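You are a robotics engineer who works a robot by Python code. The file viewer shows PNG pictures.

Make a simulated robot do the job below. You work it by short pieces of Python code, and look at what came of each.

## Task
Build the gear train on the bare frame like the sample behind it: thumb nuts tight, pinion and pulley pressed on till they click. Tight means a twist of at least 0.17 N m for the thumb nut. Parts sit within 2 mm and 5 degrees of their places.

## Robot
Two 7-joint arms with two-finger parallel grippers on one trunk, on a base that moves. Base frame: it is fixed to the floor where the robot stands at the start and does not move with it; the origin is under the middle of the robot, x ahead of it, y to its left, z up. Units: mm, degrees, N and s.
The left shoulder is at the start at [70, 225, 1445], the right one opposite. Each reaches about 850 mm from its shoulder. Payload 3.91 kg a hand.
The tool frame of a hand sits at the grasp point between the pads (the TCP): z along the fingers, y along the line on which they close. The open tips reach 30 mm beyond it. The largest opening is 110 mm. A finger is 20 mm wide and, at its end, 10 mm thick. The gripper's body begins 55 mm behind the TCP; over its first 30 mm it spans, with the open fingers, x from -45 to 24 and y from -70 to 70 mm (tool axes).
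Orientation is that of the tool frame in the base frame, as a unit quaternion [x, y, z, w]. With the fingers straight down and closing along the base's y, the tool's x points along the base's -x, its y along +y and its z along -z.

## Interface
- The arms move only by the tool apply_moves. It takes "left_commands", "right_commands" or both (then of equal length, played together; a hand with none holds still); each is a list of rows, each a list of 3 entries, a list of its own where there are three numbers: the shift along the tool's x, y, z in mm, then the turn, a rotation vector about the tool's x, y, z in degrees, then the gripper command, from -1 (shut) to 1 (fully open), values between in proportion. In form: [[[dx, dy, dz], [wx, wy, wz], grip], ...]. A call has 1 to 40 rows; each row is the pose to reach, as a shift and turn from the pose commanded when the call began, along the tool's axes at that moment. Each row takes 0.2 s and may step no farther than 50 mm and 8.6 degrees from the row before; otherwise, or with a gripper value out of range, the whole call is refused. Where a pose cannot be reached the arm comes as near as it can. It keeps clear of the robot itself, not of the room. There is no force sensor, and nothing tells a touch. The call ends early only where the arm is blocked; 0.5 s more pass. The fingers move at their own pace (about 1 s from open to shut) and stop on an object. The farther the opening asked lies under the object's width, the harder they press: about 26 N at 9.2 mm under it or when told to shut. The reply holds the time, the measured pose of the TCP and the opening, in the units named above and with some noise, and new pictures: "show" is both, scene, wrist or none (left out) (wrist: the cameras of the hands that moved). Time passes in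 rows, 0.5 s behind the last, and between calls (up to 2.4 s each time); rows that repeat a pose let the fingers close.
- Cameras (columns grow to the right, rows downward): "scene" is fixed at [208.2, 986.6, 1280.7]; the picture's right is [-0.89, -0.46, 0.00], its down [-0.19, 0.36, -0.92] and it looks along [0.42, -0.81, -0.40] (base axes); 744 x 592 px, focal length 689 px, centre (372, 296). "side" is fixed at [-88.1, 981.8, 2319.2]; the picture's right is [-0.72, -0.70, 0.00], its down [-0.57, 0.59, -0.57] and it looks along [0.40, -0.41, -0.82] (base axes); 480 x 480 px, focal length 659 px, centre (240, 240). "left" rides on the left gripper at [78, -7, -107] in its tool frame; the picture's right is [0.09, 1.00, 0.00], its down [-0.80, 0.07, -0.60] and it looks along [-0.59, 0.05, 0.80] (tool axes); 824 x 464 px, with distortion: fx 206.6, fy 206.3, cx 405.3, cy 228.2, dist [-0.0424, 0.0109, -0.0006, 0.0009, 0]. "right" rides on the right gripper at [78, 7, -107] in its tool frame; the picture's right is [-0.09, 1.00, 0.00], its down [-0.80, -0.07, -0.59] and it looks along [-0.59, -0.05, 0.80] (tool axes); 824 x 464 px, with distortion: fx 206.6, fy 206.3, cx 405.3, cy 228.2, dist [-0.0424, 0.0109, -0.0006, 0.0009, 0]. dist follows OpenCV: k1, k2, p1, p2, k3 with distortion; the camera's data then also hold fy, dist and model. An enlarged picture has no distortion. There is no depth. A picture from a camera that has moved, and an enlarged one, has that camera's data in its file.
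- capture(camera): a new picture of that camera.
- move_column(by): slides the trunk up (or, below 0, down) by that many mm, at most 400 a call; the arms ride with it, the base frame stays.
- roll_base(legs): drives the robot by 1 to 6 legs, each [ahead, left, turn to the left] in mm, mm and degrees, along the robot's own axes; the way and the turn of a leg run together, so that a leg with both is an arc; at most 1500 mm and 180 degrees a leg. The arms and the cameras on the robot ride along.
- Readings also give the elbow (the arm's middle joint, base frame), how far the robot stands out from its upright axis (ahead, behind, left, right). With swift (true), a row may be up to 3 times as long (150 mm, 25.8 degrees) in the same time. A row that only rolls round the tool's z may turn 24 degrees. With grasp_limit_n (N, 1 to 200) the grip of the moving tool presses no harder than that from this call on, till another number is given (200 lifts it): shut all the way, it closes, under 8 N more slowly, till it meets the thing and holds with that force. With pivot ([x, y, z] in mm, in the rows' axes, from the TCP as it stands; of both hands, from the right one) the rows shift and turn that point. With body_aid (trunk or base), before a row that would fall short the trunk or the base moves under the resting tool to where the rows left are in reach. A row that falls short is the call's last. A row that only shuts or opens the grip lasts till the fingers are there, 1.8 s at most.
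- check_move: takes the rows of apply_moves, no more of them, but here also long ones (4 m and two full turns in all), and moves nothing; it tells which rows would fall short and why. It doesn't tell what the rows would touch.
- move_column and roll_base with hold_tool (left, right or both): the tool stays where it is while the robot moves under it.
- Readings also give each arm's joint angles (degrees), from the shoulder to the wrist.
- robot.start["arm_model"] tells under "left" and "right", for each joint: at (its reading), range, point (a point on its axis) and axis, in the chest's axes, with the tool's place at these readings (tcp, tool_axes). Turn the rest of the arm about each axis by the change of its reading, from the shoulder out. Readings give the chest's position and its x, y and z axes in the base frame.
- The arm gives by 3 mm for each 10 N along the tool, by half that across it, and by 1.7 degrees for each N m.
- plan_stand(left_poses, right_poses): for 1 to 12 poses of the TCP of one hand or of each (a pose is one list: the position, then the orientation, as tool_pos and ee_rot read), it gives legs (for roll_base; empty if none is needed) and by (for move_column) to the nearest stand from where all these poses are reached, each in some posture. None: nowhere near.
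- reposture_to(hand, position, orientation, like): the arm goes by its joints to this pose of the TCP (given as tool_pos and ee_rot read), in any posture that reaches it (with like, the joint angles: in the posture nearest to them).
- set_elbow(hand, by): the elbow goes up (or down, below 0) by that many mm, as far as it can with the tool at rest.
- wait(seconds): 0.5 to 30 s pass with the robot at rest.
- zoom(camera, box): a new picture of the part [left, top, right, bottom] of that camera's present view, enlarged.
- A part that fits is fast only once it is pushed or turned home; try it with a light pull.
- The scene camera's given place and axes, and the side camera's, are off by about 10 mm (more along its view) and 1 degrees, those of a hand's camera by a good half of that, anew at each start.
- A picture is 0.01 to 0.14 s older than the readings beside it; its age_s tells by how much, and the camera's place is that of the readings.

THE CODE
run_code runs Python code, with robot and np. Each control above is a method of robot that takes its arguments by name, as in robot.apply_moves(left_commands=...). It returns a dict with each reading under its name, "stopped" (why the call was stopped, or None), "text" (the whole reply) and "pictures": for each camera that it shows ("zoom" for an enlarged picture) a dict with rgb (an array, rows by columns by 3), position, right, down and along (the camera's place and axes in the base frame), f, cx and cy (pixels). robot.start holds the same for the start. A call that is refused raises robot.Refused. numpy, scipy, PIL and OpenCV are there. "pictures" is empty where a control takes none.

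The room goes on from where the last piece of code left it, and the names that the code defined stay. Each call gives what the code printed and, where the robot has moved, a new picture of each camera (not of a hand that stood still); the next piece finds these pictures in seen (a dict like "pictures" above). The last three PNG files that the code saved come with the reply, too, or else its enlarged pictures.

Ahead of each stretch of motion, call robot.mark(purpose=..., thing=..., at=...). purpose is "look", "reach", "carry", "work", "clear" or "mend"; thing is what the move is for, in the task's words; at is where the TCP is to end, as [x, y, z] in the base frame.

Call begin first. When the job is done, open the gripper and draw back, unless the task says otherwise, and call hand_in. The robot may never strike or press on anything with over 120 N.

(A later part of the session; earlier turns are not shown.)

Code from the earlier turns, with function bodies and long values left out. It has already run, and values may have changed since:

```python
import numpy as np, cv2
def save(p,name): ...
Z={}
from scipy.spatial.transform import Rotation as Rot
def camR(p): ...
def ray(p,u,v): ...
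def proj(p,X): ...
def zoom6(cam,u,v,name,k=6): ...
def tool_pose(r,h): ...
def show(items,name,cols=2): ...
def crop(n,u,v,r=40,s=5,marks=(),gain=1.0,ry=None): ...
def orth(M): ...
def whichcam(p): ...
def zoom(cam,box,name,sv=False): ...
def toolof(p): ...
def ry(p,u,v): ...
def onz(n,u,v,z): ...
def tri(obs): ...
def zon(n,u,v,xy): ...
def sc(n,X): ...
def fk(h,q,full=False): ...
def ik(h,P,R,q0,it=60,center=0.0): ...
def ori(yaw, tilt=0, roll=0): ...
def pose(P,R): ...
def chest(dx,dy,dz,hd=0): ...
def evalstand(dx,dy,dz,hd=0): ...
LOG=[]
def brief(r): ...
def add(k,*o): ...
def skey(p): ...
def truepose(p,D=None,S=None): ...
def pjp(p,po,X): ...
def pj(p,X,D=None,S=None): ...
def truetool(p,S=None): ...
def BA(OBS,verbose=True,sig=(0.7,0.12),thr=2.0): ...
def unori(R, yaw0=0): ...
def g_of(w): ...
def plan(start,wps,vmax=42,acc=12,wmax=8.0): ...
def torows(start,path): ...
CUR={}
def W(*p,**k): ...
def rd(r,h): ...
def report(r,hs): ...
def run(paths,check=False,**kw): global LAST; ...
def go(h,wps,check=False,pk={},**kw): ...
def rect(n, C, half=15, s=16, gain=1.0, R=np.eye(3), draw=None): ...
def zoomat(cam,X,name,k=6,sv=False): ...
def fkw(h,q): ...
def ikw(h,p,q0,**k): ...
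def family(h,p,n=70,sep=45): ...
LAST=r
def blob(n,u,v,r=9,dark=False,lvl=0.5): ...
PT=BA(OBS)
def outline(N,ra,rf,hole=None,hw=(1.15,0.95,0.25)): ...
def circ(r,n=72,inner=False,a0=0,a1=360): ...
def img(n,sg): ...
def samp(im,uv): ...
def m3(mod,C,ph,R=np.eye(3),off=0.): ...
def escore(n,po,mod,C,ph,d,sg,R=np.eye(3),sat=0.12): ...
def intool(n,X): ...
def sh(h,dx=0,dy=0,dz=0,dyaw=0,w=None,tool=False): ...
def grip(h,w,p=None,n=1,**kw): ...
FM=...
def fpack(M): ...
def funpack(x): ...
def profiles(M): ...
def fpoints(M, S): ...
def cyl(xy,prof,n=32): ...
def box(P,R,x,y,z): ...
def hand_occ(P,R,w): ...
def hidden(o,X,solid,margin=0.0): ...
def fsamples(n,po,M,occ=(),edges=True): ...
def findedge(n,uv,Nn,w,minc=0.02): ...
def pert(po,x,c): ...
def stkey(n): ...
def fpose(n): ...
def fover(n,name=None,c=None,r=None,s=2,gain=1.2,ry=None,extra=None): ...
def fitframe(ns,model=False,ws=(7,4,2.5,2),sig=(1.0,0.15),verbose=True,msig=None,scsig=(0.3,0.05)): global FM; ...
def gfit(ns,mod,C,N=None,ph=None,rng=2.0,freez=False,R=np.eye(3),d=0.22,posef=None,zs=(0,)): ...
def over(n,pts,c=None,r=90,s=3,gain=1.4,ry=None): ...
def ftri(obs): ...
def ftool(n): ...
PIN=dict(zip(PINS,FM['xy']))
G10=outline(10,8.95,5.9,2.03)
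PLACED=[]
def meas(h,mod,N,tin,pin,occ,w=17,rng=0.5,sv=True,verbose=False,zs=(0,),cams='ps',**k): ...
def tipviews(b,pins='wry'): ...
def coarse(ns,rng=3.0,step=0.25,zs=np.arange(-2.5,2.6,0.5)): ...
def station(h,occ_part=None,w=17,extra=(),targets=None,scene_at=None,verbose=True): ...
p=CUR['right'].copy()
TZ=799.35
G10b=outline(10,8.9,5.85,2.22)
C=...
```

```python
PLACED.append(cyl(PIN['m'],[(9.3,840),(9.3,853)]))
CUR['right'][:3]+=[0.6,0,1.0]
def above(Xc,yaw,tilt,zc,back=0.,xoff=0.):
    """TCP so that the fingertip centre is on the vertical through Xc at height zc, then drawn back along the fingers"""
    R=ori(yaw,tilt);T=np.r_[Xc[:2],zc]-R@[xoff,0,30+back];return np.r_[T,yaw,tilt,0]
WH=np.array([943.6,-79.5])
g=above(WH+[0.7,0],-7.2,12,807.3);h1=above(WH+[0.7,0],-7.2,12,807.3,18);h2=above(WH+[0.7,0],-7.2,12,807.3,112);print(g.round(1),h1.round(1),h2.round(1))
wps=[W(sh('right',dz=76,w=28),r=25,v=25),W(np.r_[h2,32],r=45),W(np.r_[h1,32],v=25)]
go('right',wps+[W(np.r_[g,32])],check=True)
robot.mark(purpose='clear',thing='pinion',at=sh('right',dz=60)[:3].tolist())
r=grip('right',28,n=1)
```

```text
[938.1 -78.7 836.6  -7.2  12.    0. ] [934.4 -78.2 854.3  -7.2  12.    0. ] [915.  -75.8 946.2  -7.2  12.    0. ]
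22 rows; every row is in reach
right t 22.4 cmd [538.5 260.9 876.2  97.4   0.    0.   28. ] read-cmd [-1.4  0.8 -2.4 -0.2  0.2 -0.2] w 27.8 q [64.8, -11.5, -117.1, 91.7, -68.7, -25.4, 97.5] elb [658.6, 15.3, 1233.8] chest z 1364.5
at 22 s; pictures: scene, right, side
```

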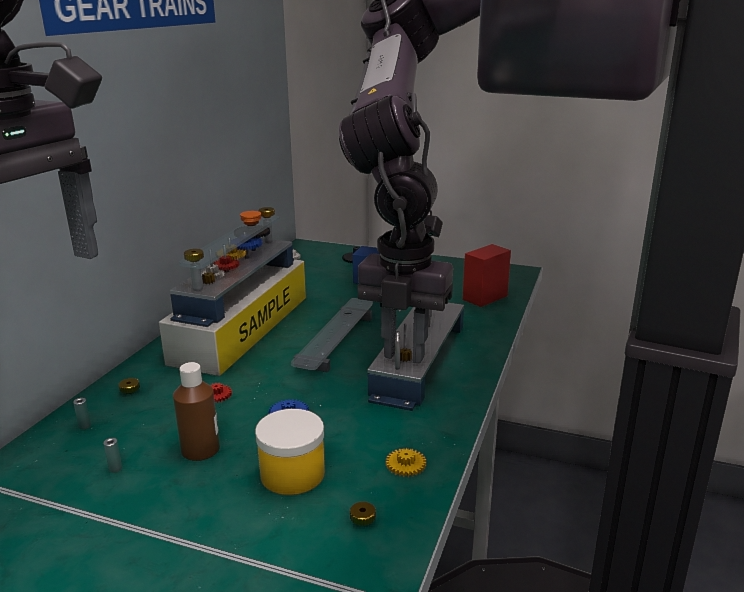

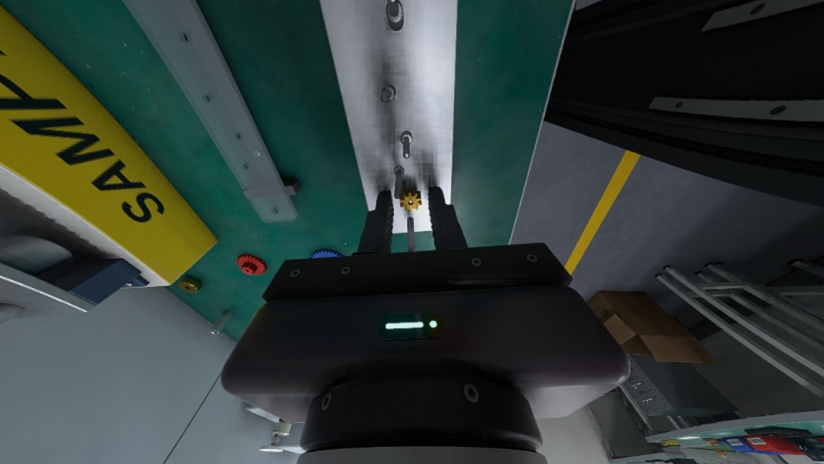

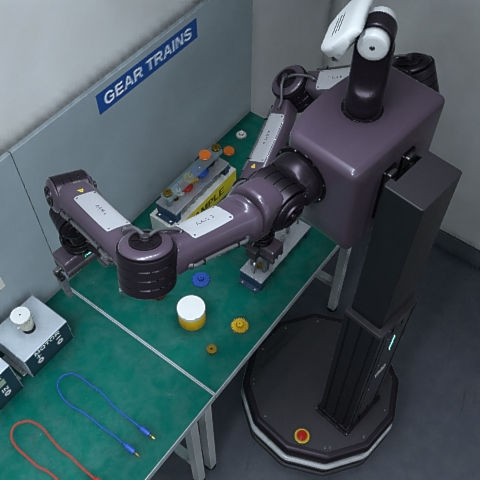

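```python
b,C,ph=meas('right',G10,10,[.3,-.08,21.0],'m',[(9.5,18,35)],zs=(-1,0,1,2,3),w=28)
for L in LOG[-5:]: print(L['t'],L['right_tool_pos'],L['right_joint angles'],L['chest position'],L['trunk travel left (down, up)'])
```

```text
r14 coarse [ 1.5  -1.75  1.5 ] 0.55 edges 444 median px 0.14 good 0.91
r14 C [539.08 260.13 852.63] ph 25.3 0.58 err [-0.03  0.06] | tool [539.2  261.31 875.1 ] [97.2   0.25 -0.13] tool-cmd [ 0.75  0.36 -1.1 ] in [ 1.25  0.21 22.46]
18.6 [537.7, 260.8, 883.8] [68.9, -13.0, -118.6, 94.0, -67.5, -22.3, 101.1] [332.3, 164.7, 1363.5] [-860.0, 80.0]
19.5 [537.6, 260.9, 878.3] [68.3, -13.2, -119.3, 93.1, -66.9, -22.6, 100.3] [332.4, 164.6, 1363.5] [-860.0, 80.0]
20.9 [537.4, 262.0, 871.8] [64.7, -11.8, -117.4, 91.2, -68.6, -25.4, 97.4] [332.5, 163.3, 1365.6] [-860.0, 80.0]
21.6 [537.5, 261.9, 871.8] [64.8, -11.5, -117.3, 91.6, -68.5, -25.5, 97.4] [333.4, 164.5, 1364.0] [-860.0, 80.0]
22.4 [537.1, 261.7, 873.8] [64.8, -11.5, -117.1, 91.7, -68.7, -25.4, 97.5] [333.3, 164.4, 1364.5] [-860.0, 80.0]
at 22 s; pictures: o.png
```

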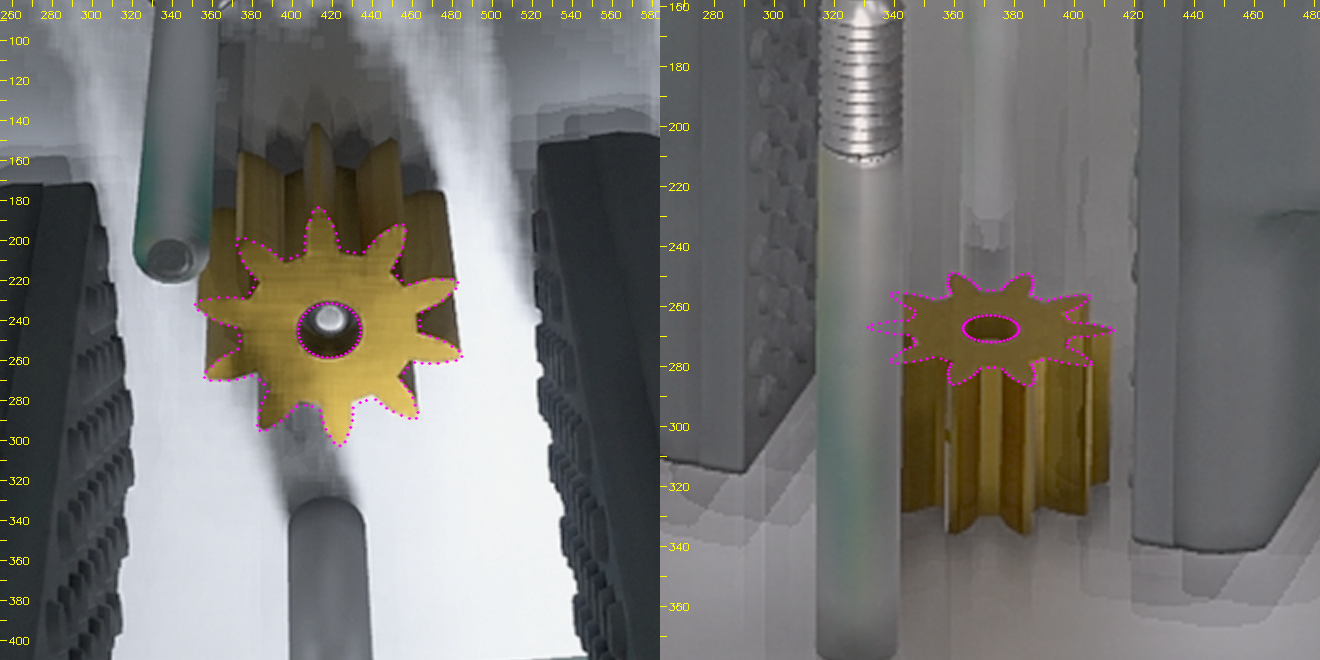

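```python
robot.mark(purpose='reach',thing='white gear',at=g[:3].tolist())
r=go('right',wps)
G20=outline(20,16.3,13.15)
def look(h,X,mod,N,name,rng=2.5,mod2=None,N2=None,dz2=9,k=6):
    p=zoomat(h,X,name,k);C,ph,s=gfit(name,mod,X,N,rng=rng)
    P,R=toolof(p);Pr=rd(LAST,h)[:3];print(name,'C',C.round(2),'ph',round(ph,1),s,'cam tool',P.round(1),unori(R,CUR[h][3]).round(1),'read',Pr,'C by cmd',(C-P+CUR[h][:3]).round(2))
    pts=[m3(mod,C,ph)];out=[C,ph]
    if mod2 is not None:
        C2,ph2,s2=gfit(name,mod2,C-[0,0,dz2],N2,rng=0.5);C3,ph3,s3=gfit(name,mod2,C2,N2,ph=ph2,rng=0,freez=True);print(' wheel',C2.round(2),round(ph2,1),s2,'free z',C3.round(2),s3);pts.append(m3(mod2,C2,ph2));out.append(ph2)
    show([over(name,pts,r=230,s=2)],'o.png',1);return out
o=look('right',np.r_[WH,TZ+14],G10b,10,'rw1',mod2=G20,N2=20)
```

```text
right t 27.2 cmd [934.4 -78.2 854.3  -7.2  12.    0.   32. ] read-cmd [-0.4  0.2 -2.7 -0.2 -0.2 -0.1] w 31.8 q [69.9, 26.8, -107.7, 52.9, -48.3, -6.2, 126.5] elb [659.7, -179.4, 1265.6] chest z 1365.5
rw1 C [943.95 -82.21 813.35] ph 28.8 0.568 cam tool [934.9 -79.3 851.7] [-7.3 11.9  0. ] read [934.  -78.  851.6] C by cmd [943.48 -81.19 815.86]
 wheel [944.03 -82.22 804.35] 10.8 0.677 free z [943.8  -82.18 804.64] 0.678
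at 27 s; pictures: scene, right, side, o.png
```

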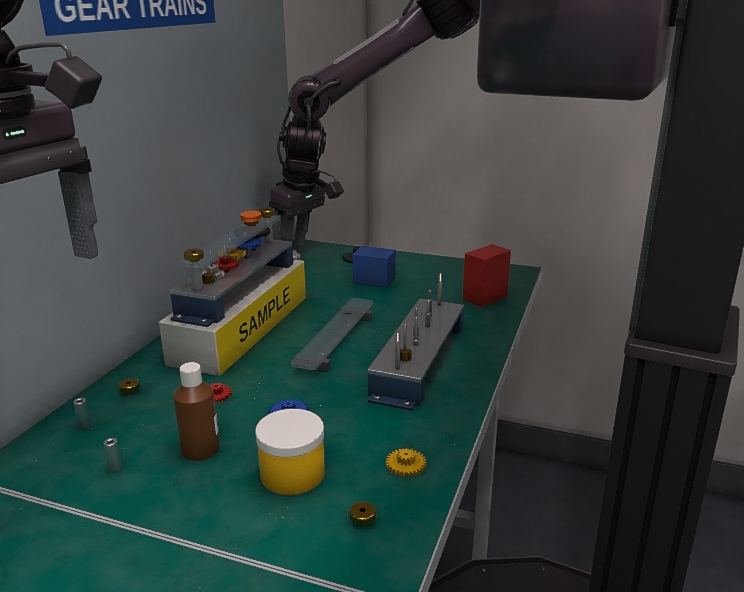

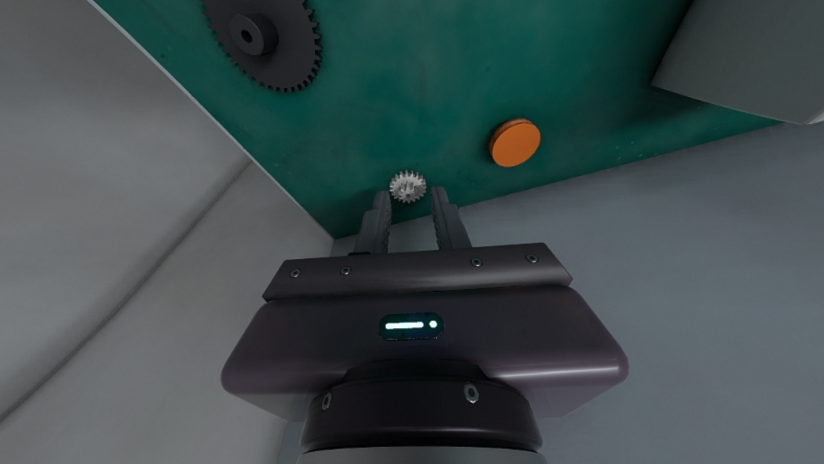

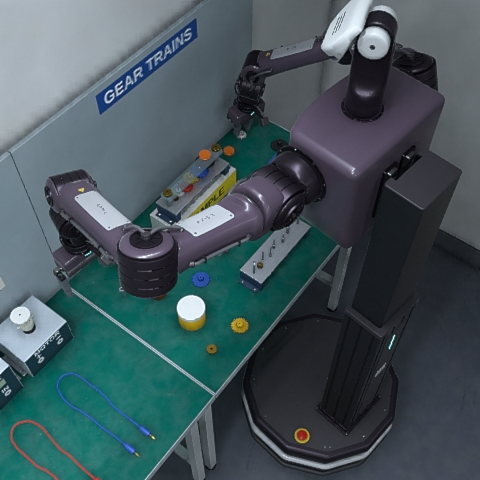

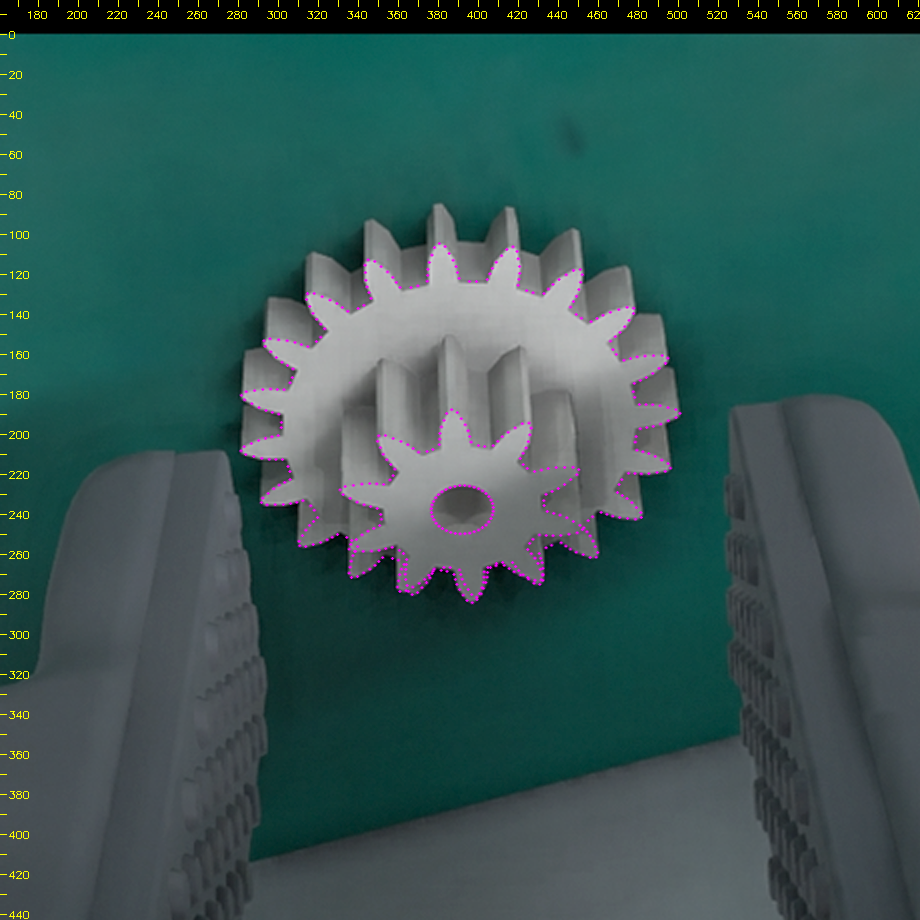

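```python
zoomat('right',PT['pul_top'],'rpul1',6);zoomat('right',PT['blk_top']-[0,0,12],'rk1',4.3)
r=go('right',[W(sh('right',3.6,-2.1,-14.7,w=26),v=7)])
p=zoomat('right',np.r_[WH,TZ+12],'rw2',6)
P,R=toolof(p);C,ph,s=gfit('rw2',G10b,P+[5.5,-0.8,-23.6],10,rng=2);C2,ph2,s2=gfit('rw2',G20,C-[0,0,9],20,rng=0.5,freez=True);print(C-P,ph,s,C2-P,ph2,s2,'in tool',R.T@(C2-P))
show([over('rw2',[m3(G10b,C,ph),m3(G20,C2,ph2)],r=230,s=2)],'o.png',1)
```

```text
right t 28.3 cmd [938.  -80.3 839.6  -7.2  12.    0.   26. ] read-cmd [ 0.1  0.2 -0.1 -0.1 -0.3  0.1] w 25.9 q [68.3, 24.4, -107.9, 48.1, -47.1, -4.7, 124.9] elb [658.7, -167.4, 1254.5] chest z 1365.5
[  4.25410334  -1.01824286 -23.6       ] 28.69476520498037 0.533 [  5.93357815  -1.30980085 -34.4355819 ] 10.846847754285287 0.519 in tool [ 1.09082137 -0.4794448  34.94728129]
at 28 s; pictures: scene, right, side, o.png
```

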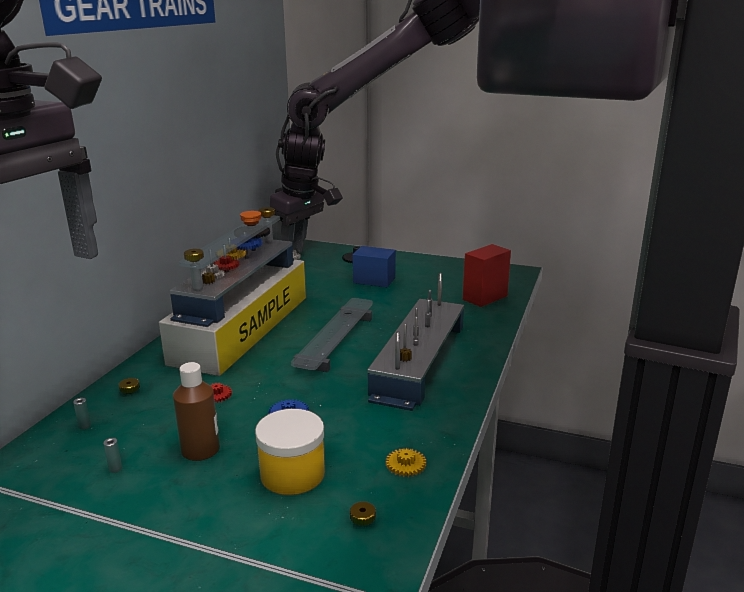

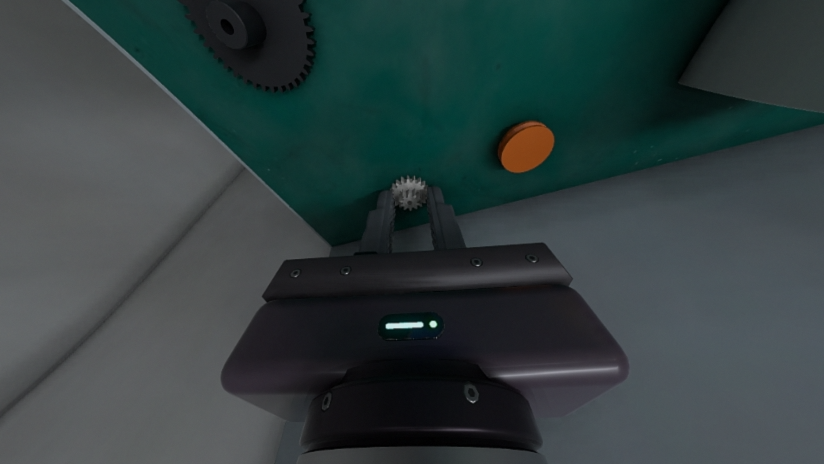

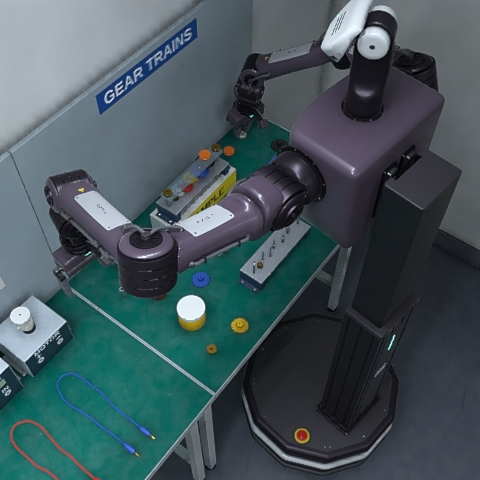

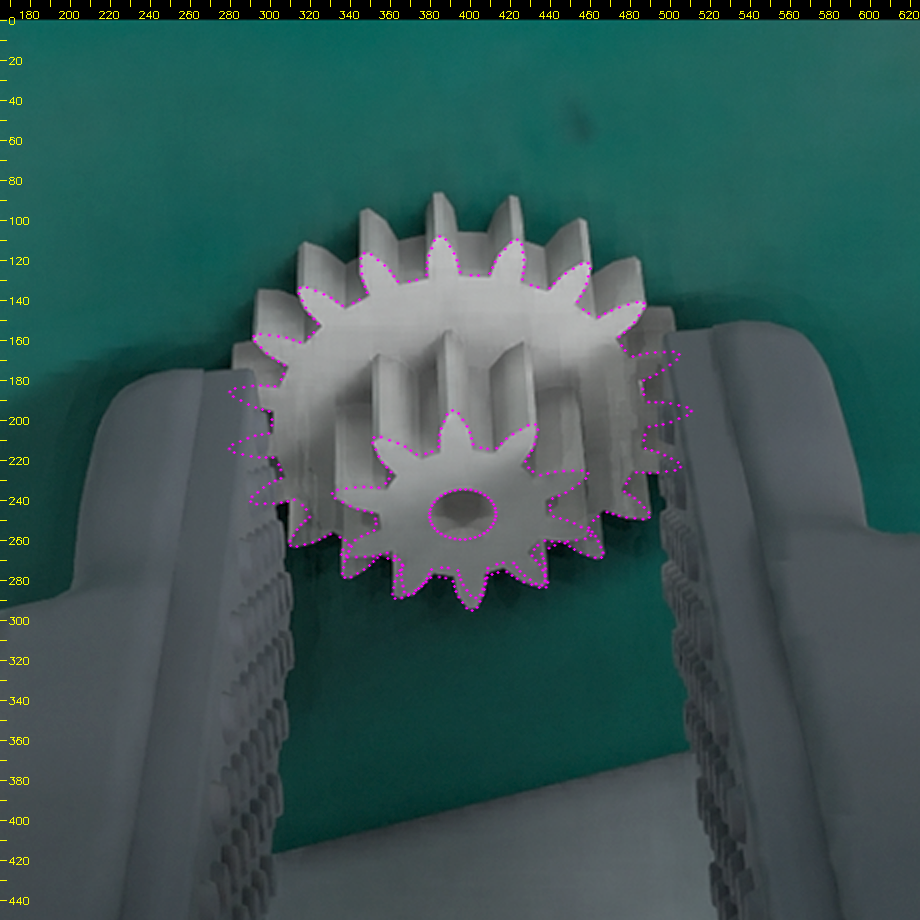

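```python
r=grip('right',0,sh('right',0,-0.5,-2.2),n=4)
p=zoomat('right',np.r_[WH,TZ+12],'rw3',6)
P,R=toolof(p);C,ph,s=gfit('rw3',G10b,P+[5.5,-0.8,-23.4],10,rng=2);C2,ph2,s2=gfit('rw3',G20,C-[0,0,9],20,rng=0.5,freez=True);print(C-P,ph,s,C2-P,ph2,s2,'in tool',R.T@(C2-P))
show([over('rw3',[m3(G10b,C,ph),m3(G20,C2,ph2)],r=230,s=2)],'o.png',1)
tinW=R.T@(C2+[0,0,9]-P)
def over_pin(pin,tin,yaw,tilt,ztop,w=0): return np.r_[np.r_[PIN[pin],ztop]-ori(yaw,tilt)@np.array(tin),yaw,tilt,0,w]
up=CUR['right'].copy();up[:3]+=[-22,3,112]
wps=[W(up,r=45),W(over_pin('w',tinW,79.5,12,930),r=15),W(over_pin('w',tinW,79.5,12,881.06+14+5),v=12)]
print([w['p'].round(1) for w in wps]);go('right',wps,check=True)
```

```text
right t 29.2 cmd [938.  -80.8 837.4  -7.2  12.    0.    0. ] read-cmd [-0.9  1.  -0.7 -0.1  0.1 -0.2] w 16.0 q [67.9, 24.6, -107.8, 48.2, -46.5, -4.9, 124.8] elb [657.0, -169.3, 1256.6] chest z 1365.5
[  6.61411935  -0.83801687 -23.4       ] 28.756128390422177 0.47 [  3.92474516  -0.39348075 -28.85860093] 10.586186933864262 0.355 in tool [ 2.17704259  0.02655622 29.04543131]
[array([916. , -77.8, 949.4,  -7.2,  12. ,   0. ,   0. ]), array([548.1, 236. , 949.9,  79.5,  12. ,   0. ,   0. ]), array([548.1, 236. , 919.9,  79.5,  12. ,   0. ,   0. ])]
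19 rows; every row is in reach
at 29 s; pictures: scene, right, side, o.png
```

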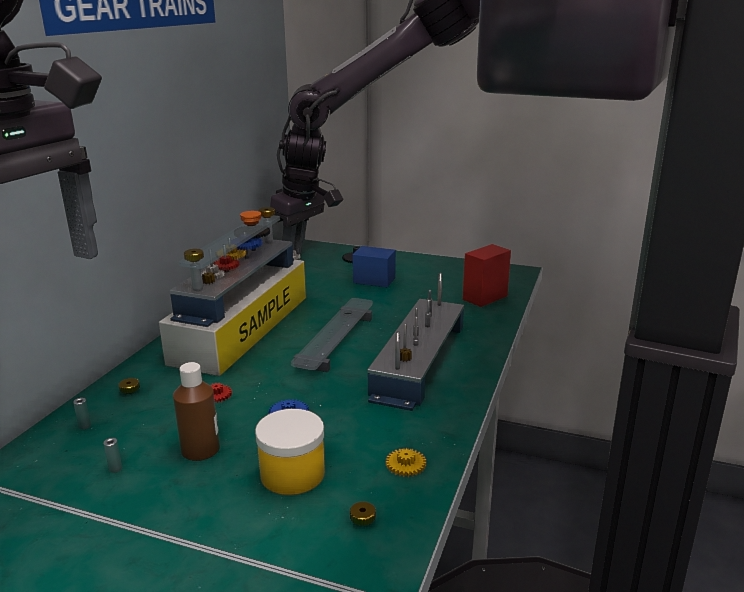

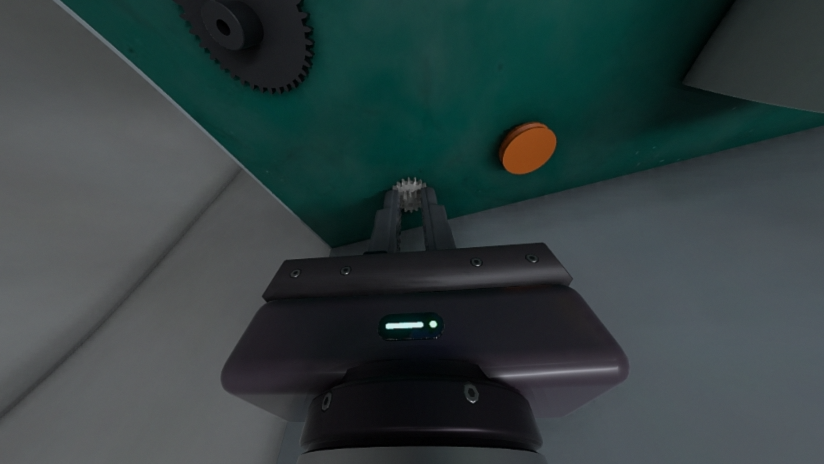

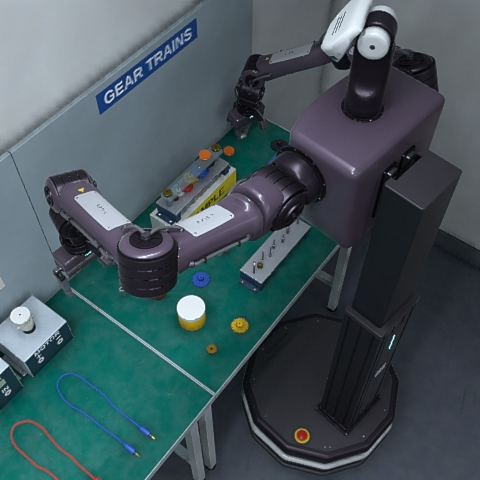

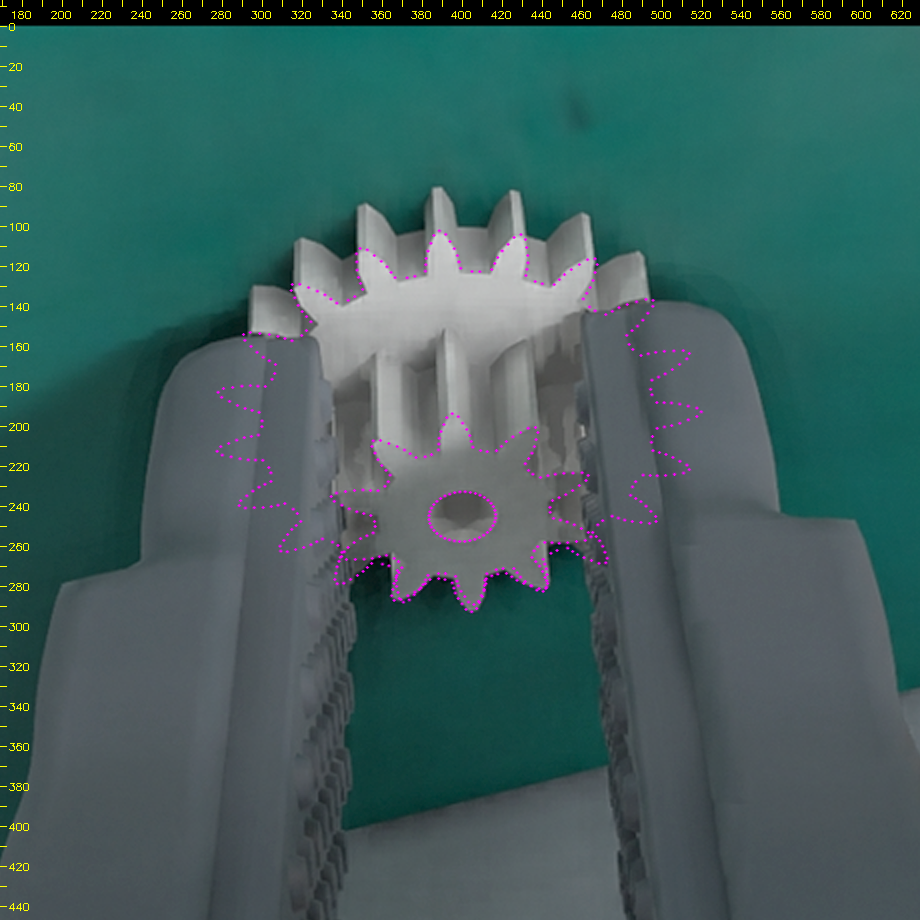

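```python
tinW=R.T@(C-P);print(tinW)
wps=[W(up,r=45),W(over_pin('w',tinW,79.5,12,930),r=15),W(over_pin('w',tinW,79.5,12,881.06+14+5),v=10)]
robot.mark(purpose='carry',thing='white gear',at=over_pin('w',tinW,79.5,12,860)[:3].tolist())
r=go('right',wps)
GEAR={'w':dict(N=20,ra=16.3,n=10),'r':dict(N=26,ra=19.6,n=10),'y':dict(N=30,ra=22.4,n=12),'b':dict(N=34,ra=25.2,n=10),'k':dict(N=38,ra=28,n=0)}
def gmodel(g):
    """3D edge points (gear frame, z=0 at the top face), normals, kind; and occluding solids"""
    G=GEAR[g];out=[];H=G.get('H',9.0)
    if G['n']:
        ra=G.get('rs',8.9);top=outline(G['n'],ra,ra-3.05,2.22);rs=ra-1.2
    else:
        a,b=circ(G['rs'],90),circ(2.22,40,True);top=(np.vstack([a[0],b[0]]),np.vstack([a[1],b[1]]));rs=G['rs']
    wh=outline(G['N'],G['ra'],G['ra']-3.15);a=np.radians(G.get('dph',0));Rm=np.array([[np.cos(a),-np.sin(a)],[np.sin(a),np.cos(a)]]);wh=(wh[0]@Rm.T,wh[1]@Rm.T)
    P=np.vstack([np.c_[top[0],np.zeros(len(top[0]))],np.c_[wh[0],np.full(len(wh[0]),-H)],np.c_[wh[0],np.full(len(wh[0]),-H-5)]])
    Nn=np.vstack([top[1],wh[1],wh[1]]);kind=np.r_[np.zeros(len(top[0])),np.ones(len(wh[0])),np.full(len(wh[0]),2)]
    return P,np.c_[Nn,np.zeros(len(Nn))],kind,cyl([0,0],[(rs+1.3,0),(rs+1.3,-H)])
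def gpose(x): return np.array(x[:3]),Rot.from_rotvec(np.radians([x[4],x[5],0])).as_matrix()@Rot.from_euler('z',x[3],degrees=True).as_matrix()
def pfit(ns,model,x,occ,posef,ws=(4,2.5,2),prior=(3,3,3,5,3,3),pins=True):
    P,Nn,kind,selfocc=model;x=np.array(x,float);x0=x.copy();ps=np.array(prior,float)
    for w in ws:
        C,R=gpose(x);X=P@R.T+C;Nw=Nn@R.T;E={}
        for n in ns:
            po=posef(n);o=po[0];ok=np.ones(len(X),bool)
            for s in occ: ok&=~hidden(o,X,s,0.2)
            if pins:
                for j,prof in profiles(FM): ok&=~hidden(o,X,cyl(FM['xy'][j],prof,10),0.1)|((kind==0)&(np.linalg.norm(P[:,:2],axis=1)>2.6)&(np.linalg.norm(FM['xy'][j]-C[:2])<1)&((X-C)@(o-C)>0))
            if selfocc is not None: ok&=~(hidden(o,X,selfocc@R.T+C)&(kind==1))
            v=o-X;v[:,2]=0;v/=np.linalg.norm(v,axis=1,keepdims=True);rad=(X-C)*[1,1,0];rad/=np.linalg.norm(rad,axis=1,keepdims=True)+1e-9
            ok&=(kind!=2)|(((Nw*v).sum(1)>0.25)&((rad*v).sum(1)>0.8))
            uv=pjp(Z[n],po,X);T=pjp(Z[n],po,X+0.05*np.cross(R[:,2],Nw))-uv;T/=np.linalg.norm(T,axis=1,keepdims=True);N2=np.c_[T[:,1],-T[:,0]]
            H,Wd=Z[n]['rgb'].shape[:2];ok&=(uv[:,0]>6)&(uv[:,0]<Wd-6)&(uv[:,1]>6)&(uv[:,1]<H-6)
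            I=np.nonzero(ok)[0]
            if len(I)==0: continue
            e,ok,wt=findedge(n,uv[I],N2[I],w if Z[n]['cam']!='scene' else max(1.5,w*0.6),0.012);E[n]=(po,I[ok],e[ok],N2[I][ok],wt[ok],I)
        def f(x):
            C,R=gpose(x);return np.concatenate([((pjp(Z[n],po,P[I]@R.T+C)-e)*N2).sum(1) for n,(po,I,e,N2,wt,_) in E.items()])
        wt=np.concatenate([v[4] for v in E.values()])
        for it in range(5):
            r=f(x);J=np.stack([(f(x+1e-3*e)-r)/1e-3 for e in np.eye(6)],1);c=max(0.5,w/4 if it<2 else 0.5);Wt=wt**2/(1+(r/c)**2)
            x=x-np.linalg.solve(J.T@(J*Wt[:,None])+np.diag(1/ps**2),J.T@(Wt*r)+(x-x0)/ps**2)
    C,R=gpose(x)
    return x,{n:P[v[5]]@R.T+C for n,v in E.items()},(len(r),round(float(np.median(np.abs(r))),2))
def measg(h,g,tin,w=16.5,rng=2.0,zs=(-1.5,0,1.5),sv=True,ph=None,**k):
    G=GEAR[g];H=G.get('H',9.0);zt=-(ori(*CUR[h][3:6])@np.array(tin))[2]
    b=station(h,[(G['ra']+1.5,zt+H-2,zt+H+7),(11,zt-2,zt+H)],w,**k);P,R=ftool(b+'p');C=P+R@np.array(tin)
    mod=gmodel(g);top=(mod[0][mod[2]==0][:,:2],mod[1][mod[2]==0][:,:2])
    C,p1,s=gfit([b+'p',b+'s'],top,C,G['n'] or None,rng=rng,freez=True,posef=fpose,zs=zs)
    occ=hand_occ(P,R,w+1)+list(PLACED);cands=[]
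    per=360/G['N']
    phs=[p1+360/G['n']*j for j in range(G['n']//np.gcd(G['n'],G['N']))] if G['n'] else np.arange(0,per,per/6)
    if ph is not None: phs=[ph]
    for p_ in phs:
        x,vis,st=pfit([b+'p',b+'s'],mod,np.r_[C,p_,0,0],occ,fpose);cands.append((st[1]-st[0]*2e-4,x,vis,st))
    _,x,vis,st=min(cands,key=lambda a:a[0]);C,Rg=gpose(x);B=C+Rg@[0,0,-H-5]
    print(b,st,'top',C.round(2),'ph',round(x[3],1),'wheel ph',round((x[3]+G.get('dph',0))%per,2),'tilt',x[4:].round(2),'bottom err',(B[:2]-PIN[g]).round(2),'z',round(B[2],2),'| tool',P.round(2),unori(R,CUR[h][3]).round(2),'tool-cmd',(P-CUR[h][:3]).round(2),'in',(R.T@(C-P)).round(2))
    if sv: show([over(n,[vis[n]],c=pjp(Z[n],fpose(n),C-[0,0,7]),r=165 if G['ra']<21 else 220,s=2,gain=1.3 if g!='k' else 2) if n[-1]=='p' else over(n,[vis[n]],c=pjp(Z[n],fpose(n),C-[0,0,10]),r=110 if G['ra']<21 else 146,s=3,gain=1.4 if g!='k' else 2) for n in vis],'o.png') if G['ra']<21 else show([over(n,[vis[n]],c=pjp(Z[n],fpose(n),C-[0,0,8]),r=240 if n[-1]=='p' else 160,ry=165 if n[-1]=='p' else 110,s=2 if n[-1]=='p' else 3,gain=1.3 if g!='k' else 2) for n in vis],'o.png',1)
    return b,x,R.T@(C-P),B
b,x,tin,B=measg('right','w',tinW)
```

```text
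[-1.62786159 -0.06262369 24.27663469]
right t 33.5 cmd [547.5 233.3 923.5  79.5  12.    0.    0. ] read-cmd [-0.8  0.7 -0.8 -0.1 -0.1 -0.3] w 16.0 q [72.2, 3.0, -116.0, 112.0, -59.1, -31.7, 113.6] elb [681.5, -61.1, 1264.8] chest z 1366.7
r15 coarse [-0.25 -1.25  0.5 ] 0.52 edges 568 median px 0.16 good 0.89
r15 (533, 0.24) top [549.75 239.88 898.89] ph 7.5 wheel ph 7.47 tilt [-0.27  0.18] bottom err [ 0.97 -0.01] z 884.89 | tool [548.59 233.01 922.79] [79.39 11.84 -0.32] tool-cmd [ 1.12 -0.3  -0.68] in [-1.92 -0.02 24.82]
at 33 s; pictures: scene, right, side, o.png
```

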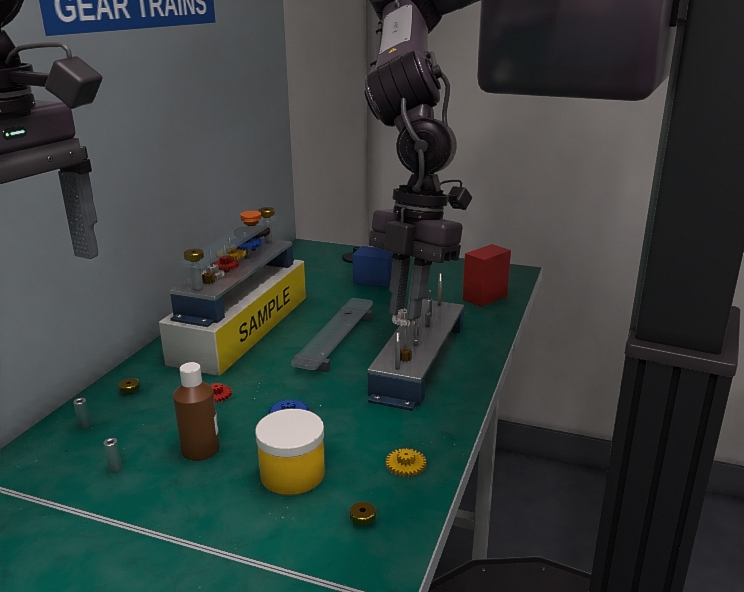

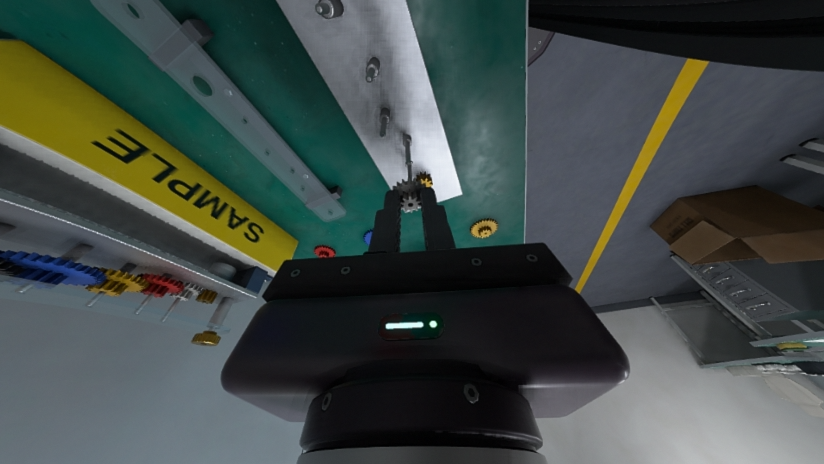

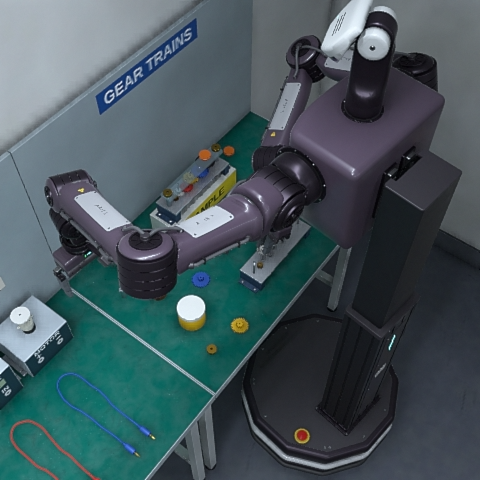

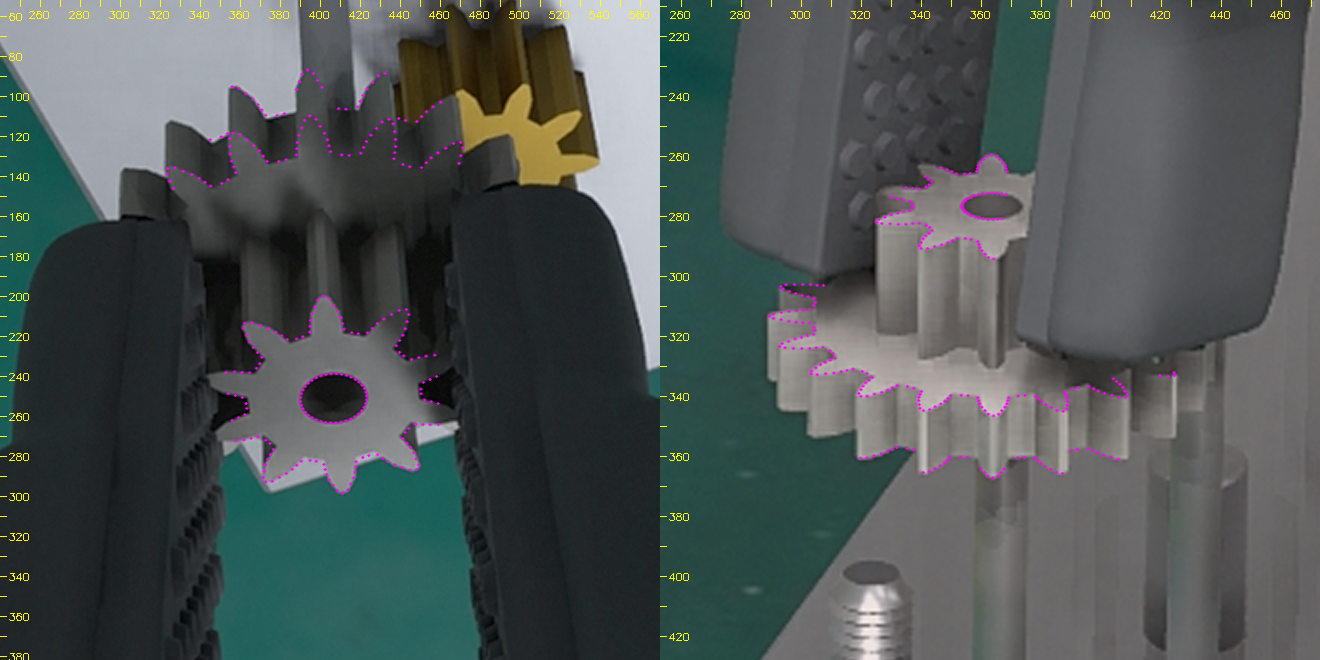

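```python
r=go('right',[W(sh('right',-0.97,0,-2.8),v=2)])
b,x,tin,B=measg('right','w',tin,rng=0.5,zs=(0,))
```

```text
right t 34.3 cmd [546.5 233.3 920.7  79.5  12.    0.    0. ] read-cmd [-0.8  0.2 -2.  -0.1 -0.1 -0.3] w 16.0 q [71.7, 3.0, -116.4, 111.7, -58.6, -32.1, 113.3] elb [684.3, -59.7, 1264.0] chest z 1366.7
r16 coarse [ 0.75 -0.75  0.5 ] 0.52 edges 550 median px 0.17 good 0.89
r16 (533, 0.23) top [548.25 239.53 895.42] ph 7.5 wheel ph 7.46 tilt [-0.28  0.23] bottom err [-0.54 -0.37] z 881.42 | tool [547.08 232.62 919.35] [79.38 11.85 -0.35] tool-cmd [ 0.59 -0.69 -1.31] in [-1.94 -0.03 24.86]
at 34 s; pictures: scene, right, side, o.png
```

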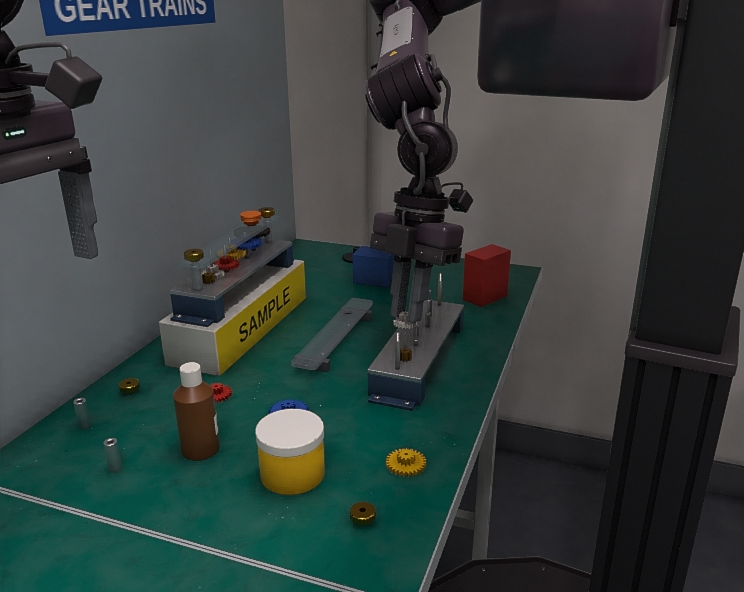

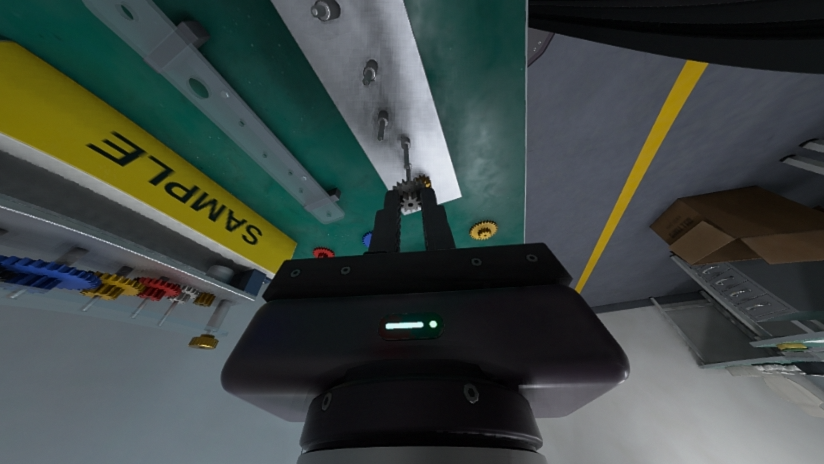

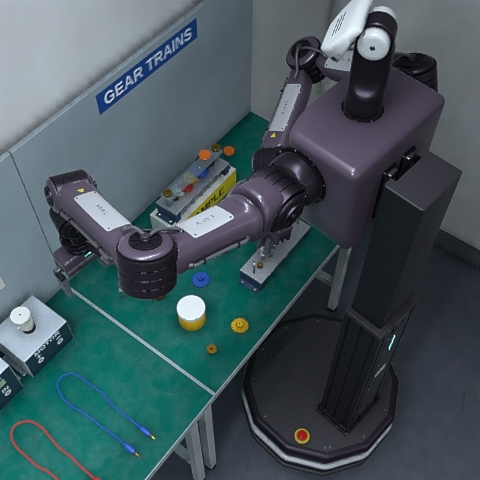

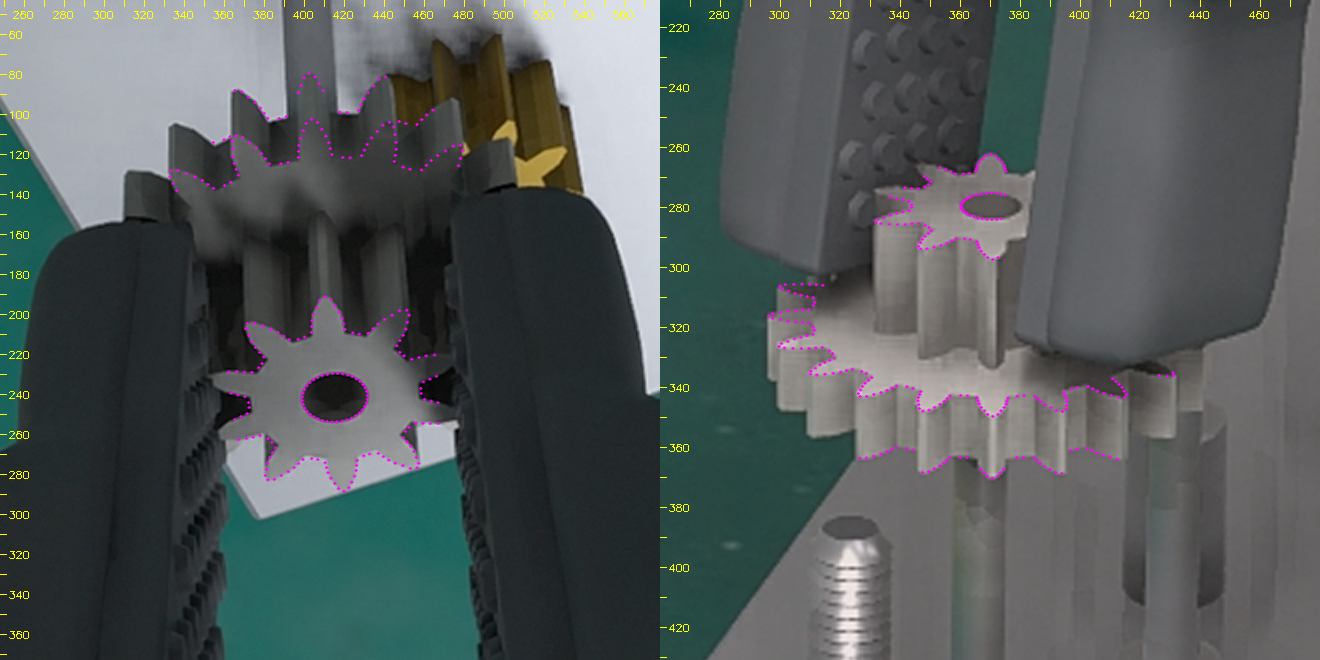

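```python
p1=sh('right',0.45,0.33,-0.3);p2=p1.copy();p2[2]-=1.5;p3=p2.copy();p3[2]-=2;p4=p3.copy();p4[2]-=1.7
r=run({'right':np.array([p1,p2,p3,p4])})
b,x,tin,B=measg('right','w',tin,rng=0.5,zs=(0,))
```

```text
right t 35.4 cmd [546.9 233.6 915.2  79.5  12.    0.    0. ] read-cmd [-1.   0.4 -2.  -0.  -0.2 -0. ] w 16.0 q [71.2, 2.9, -116.9, 111.1, -58.0, -32.6, 112.6] elb [682.1, -59.0, 1258.3] chest z 1366.7
r17 coarse [-0.75 -0.25  1.  ] 0.5 edges 516 median px 0.18 good 0.88
r17 (524, 0.25) top [548.41 239.64 891.  ] ph 7.4 wheel ph 7.38 tilt [-0.08  0.01] bottom err [-0.33 -0.21] z 877.0 | tool [547.19 232.87 914.77] [79.37 11.89 -0.19] tool-cmd [ 0.24 -0.77 -0.4 ] in [-1.83 -0.04 24.68]
at 35 s; pictures: scene, right, side, o.png
```

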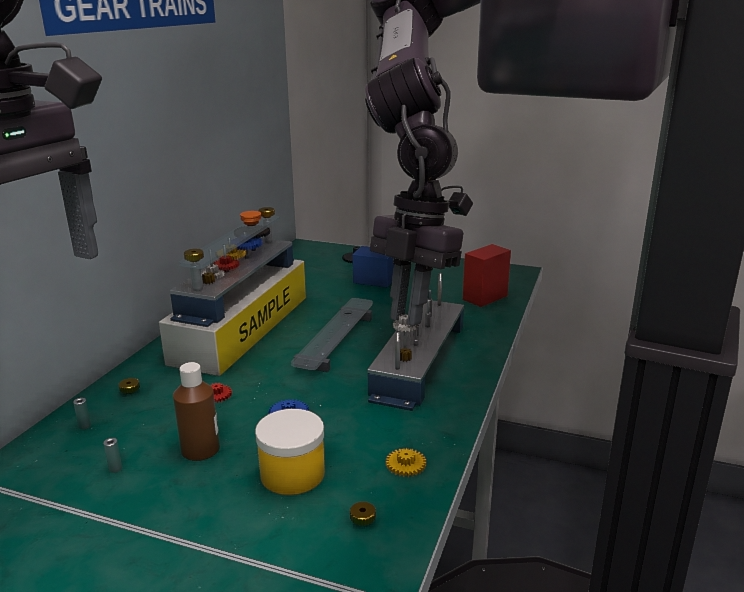

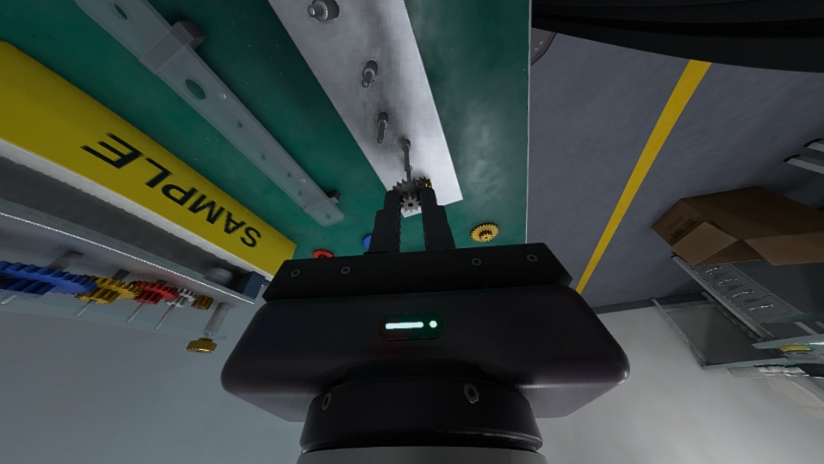

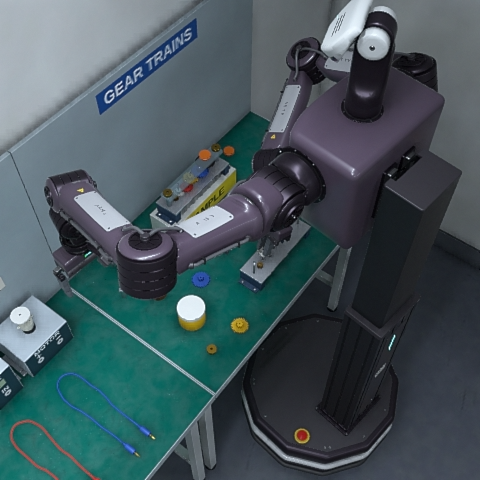

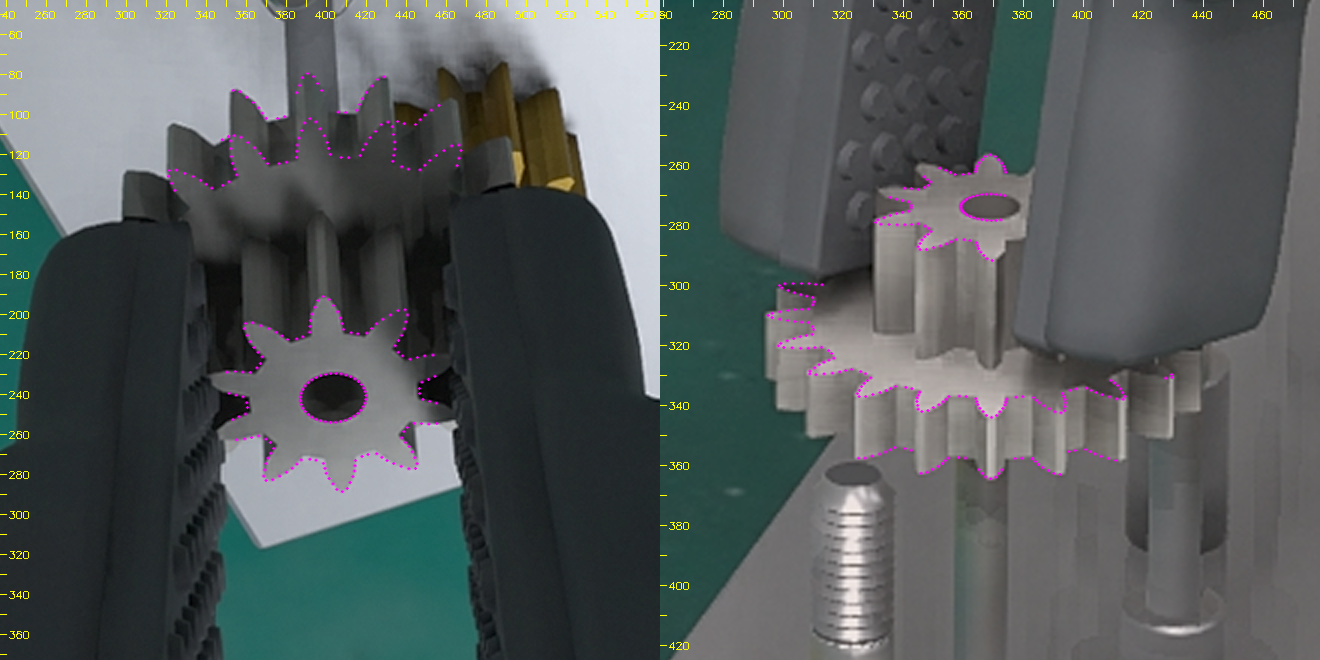

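```python
r=go('right',[W(sh('right',0.35,0.25,-21),v=7,r=2),W(sh('right',0.35,0.25,-33),v=3.5)])
b,x,tin,B=measg('right','w',tin,rng=0.5,zs=(-1,0,1))
```

```text
right t 37.1 cmd [547.3 233.9 882.2  79.5  12.    0.    0. ] read-cmd [-1.1 -0.1 -1.3 -0.   0.1  0.2] w 16.0 q [67.9, 2.7, -120.3, 106.4, -52.4, -34.4, 107.1] elb [678.0, -58.2, 1241.5] chest z 1366.7
r18 coarse [-0.5  -1.25  0.5 ] 0.45 edges 579 median px 0.17 good 0.87
r18 (274, 0.27) top [548.39 239.7  858.08] ph 7.4 wheel ph 7.45 tilt [-0.04 -0.29] bottom err [-0.28 -0.14] z 844.08 | tool [546.95 232.74 881.99] [79.49 12.06  0.21] tool-cmd [-0.34 -1.15 -0.18] in [-1.95 -0.05 24.87]
at 37 s; pictures: scene, right, side, o.png
```

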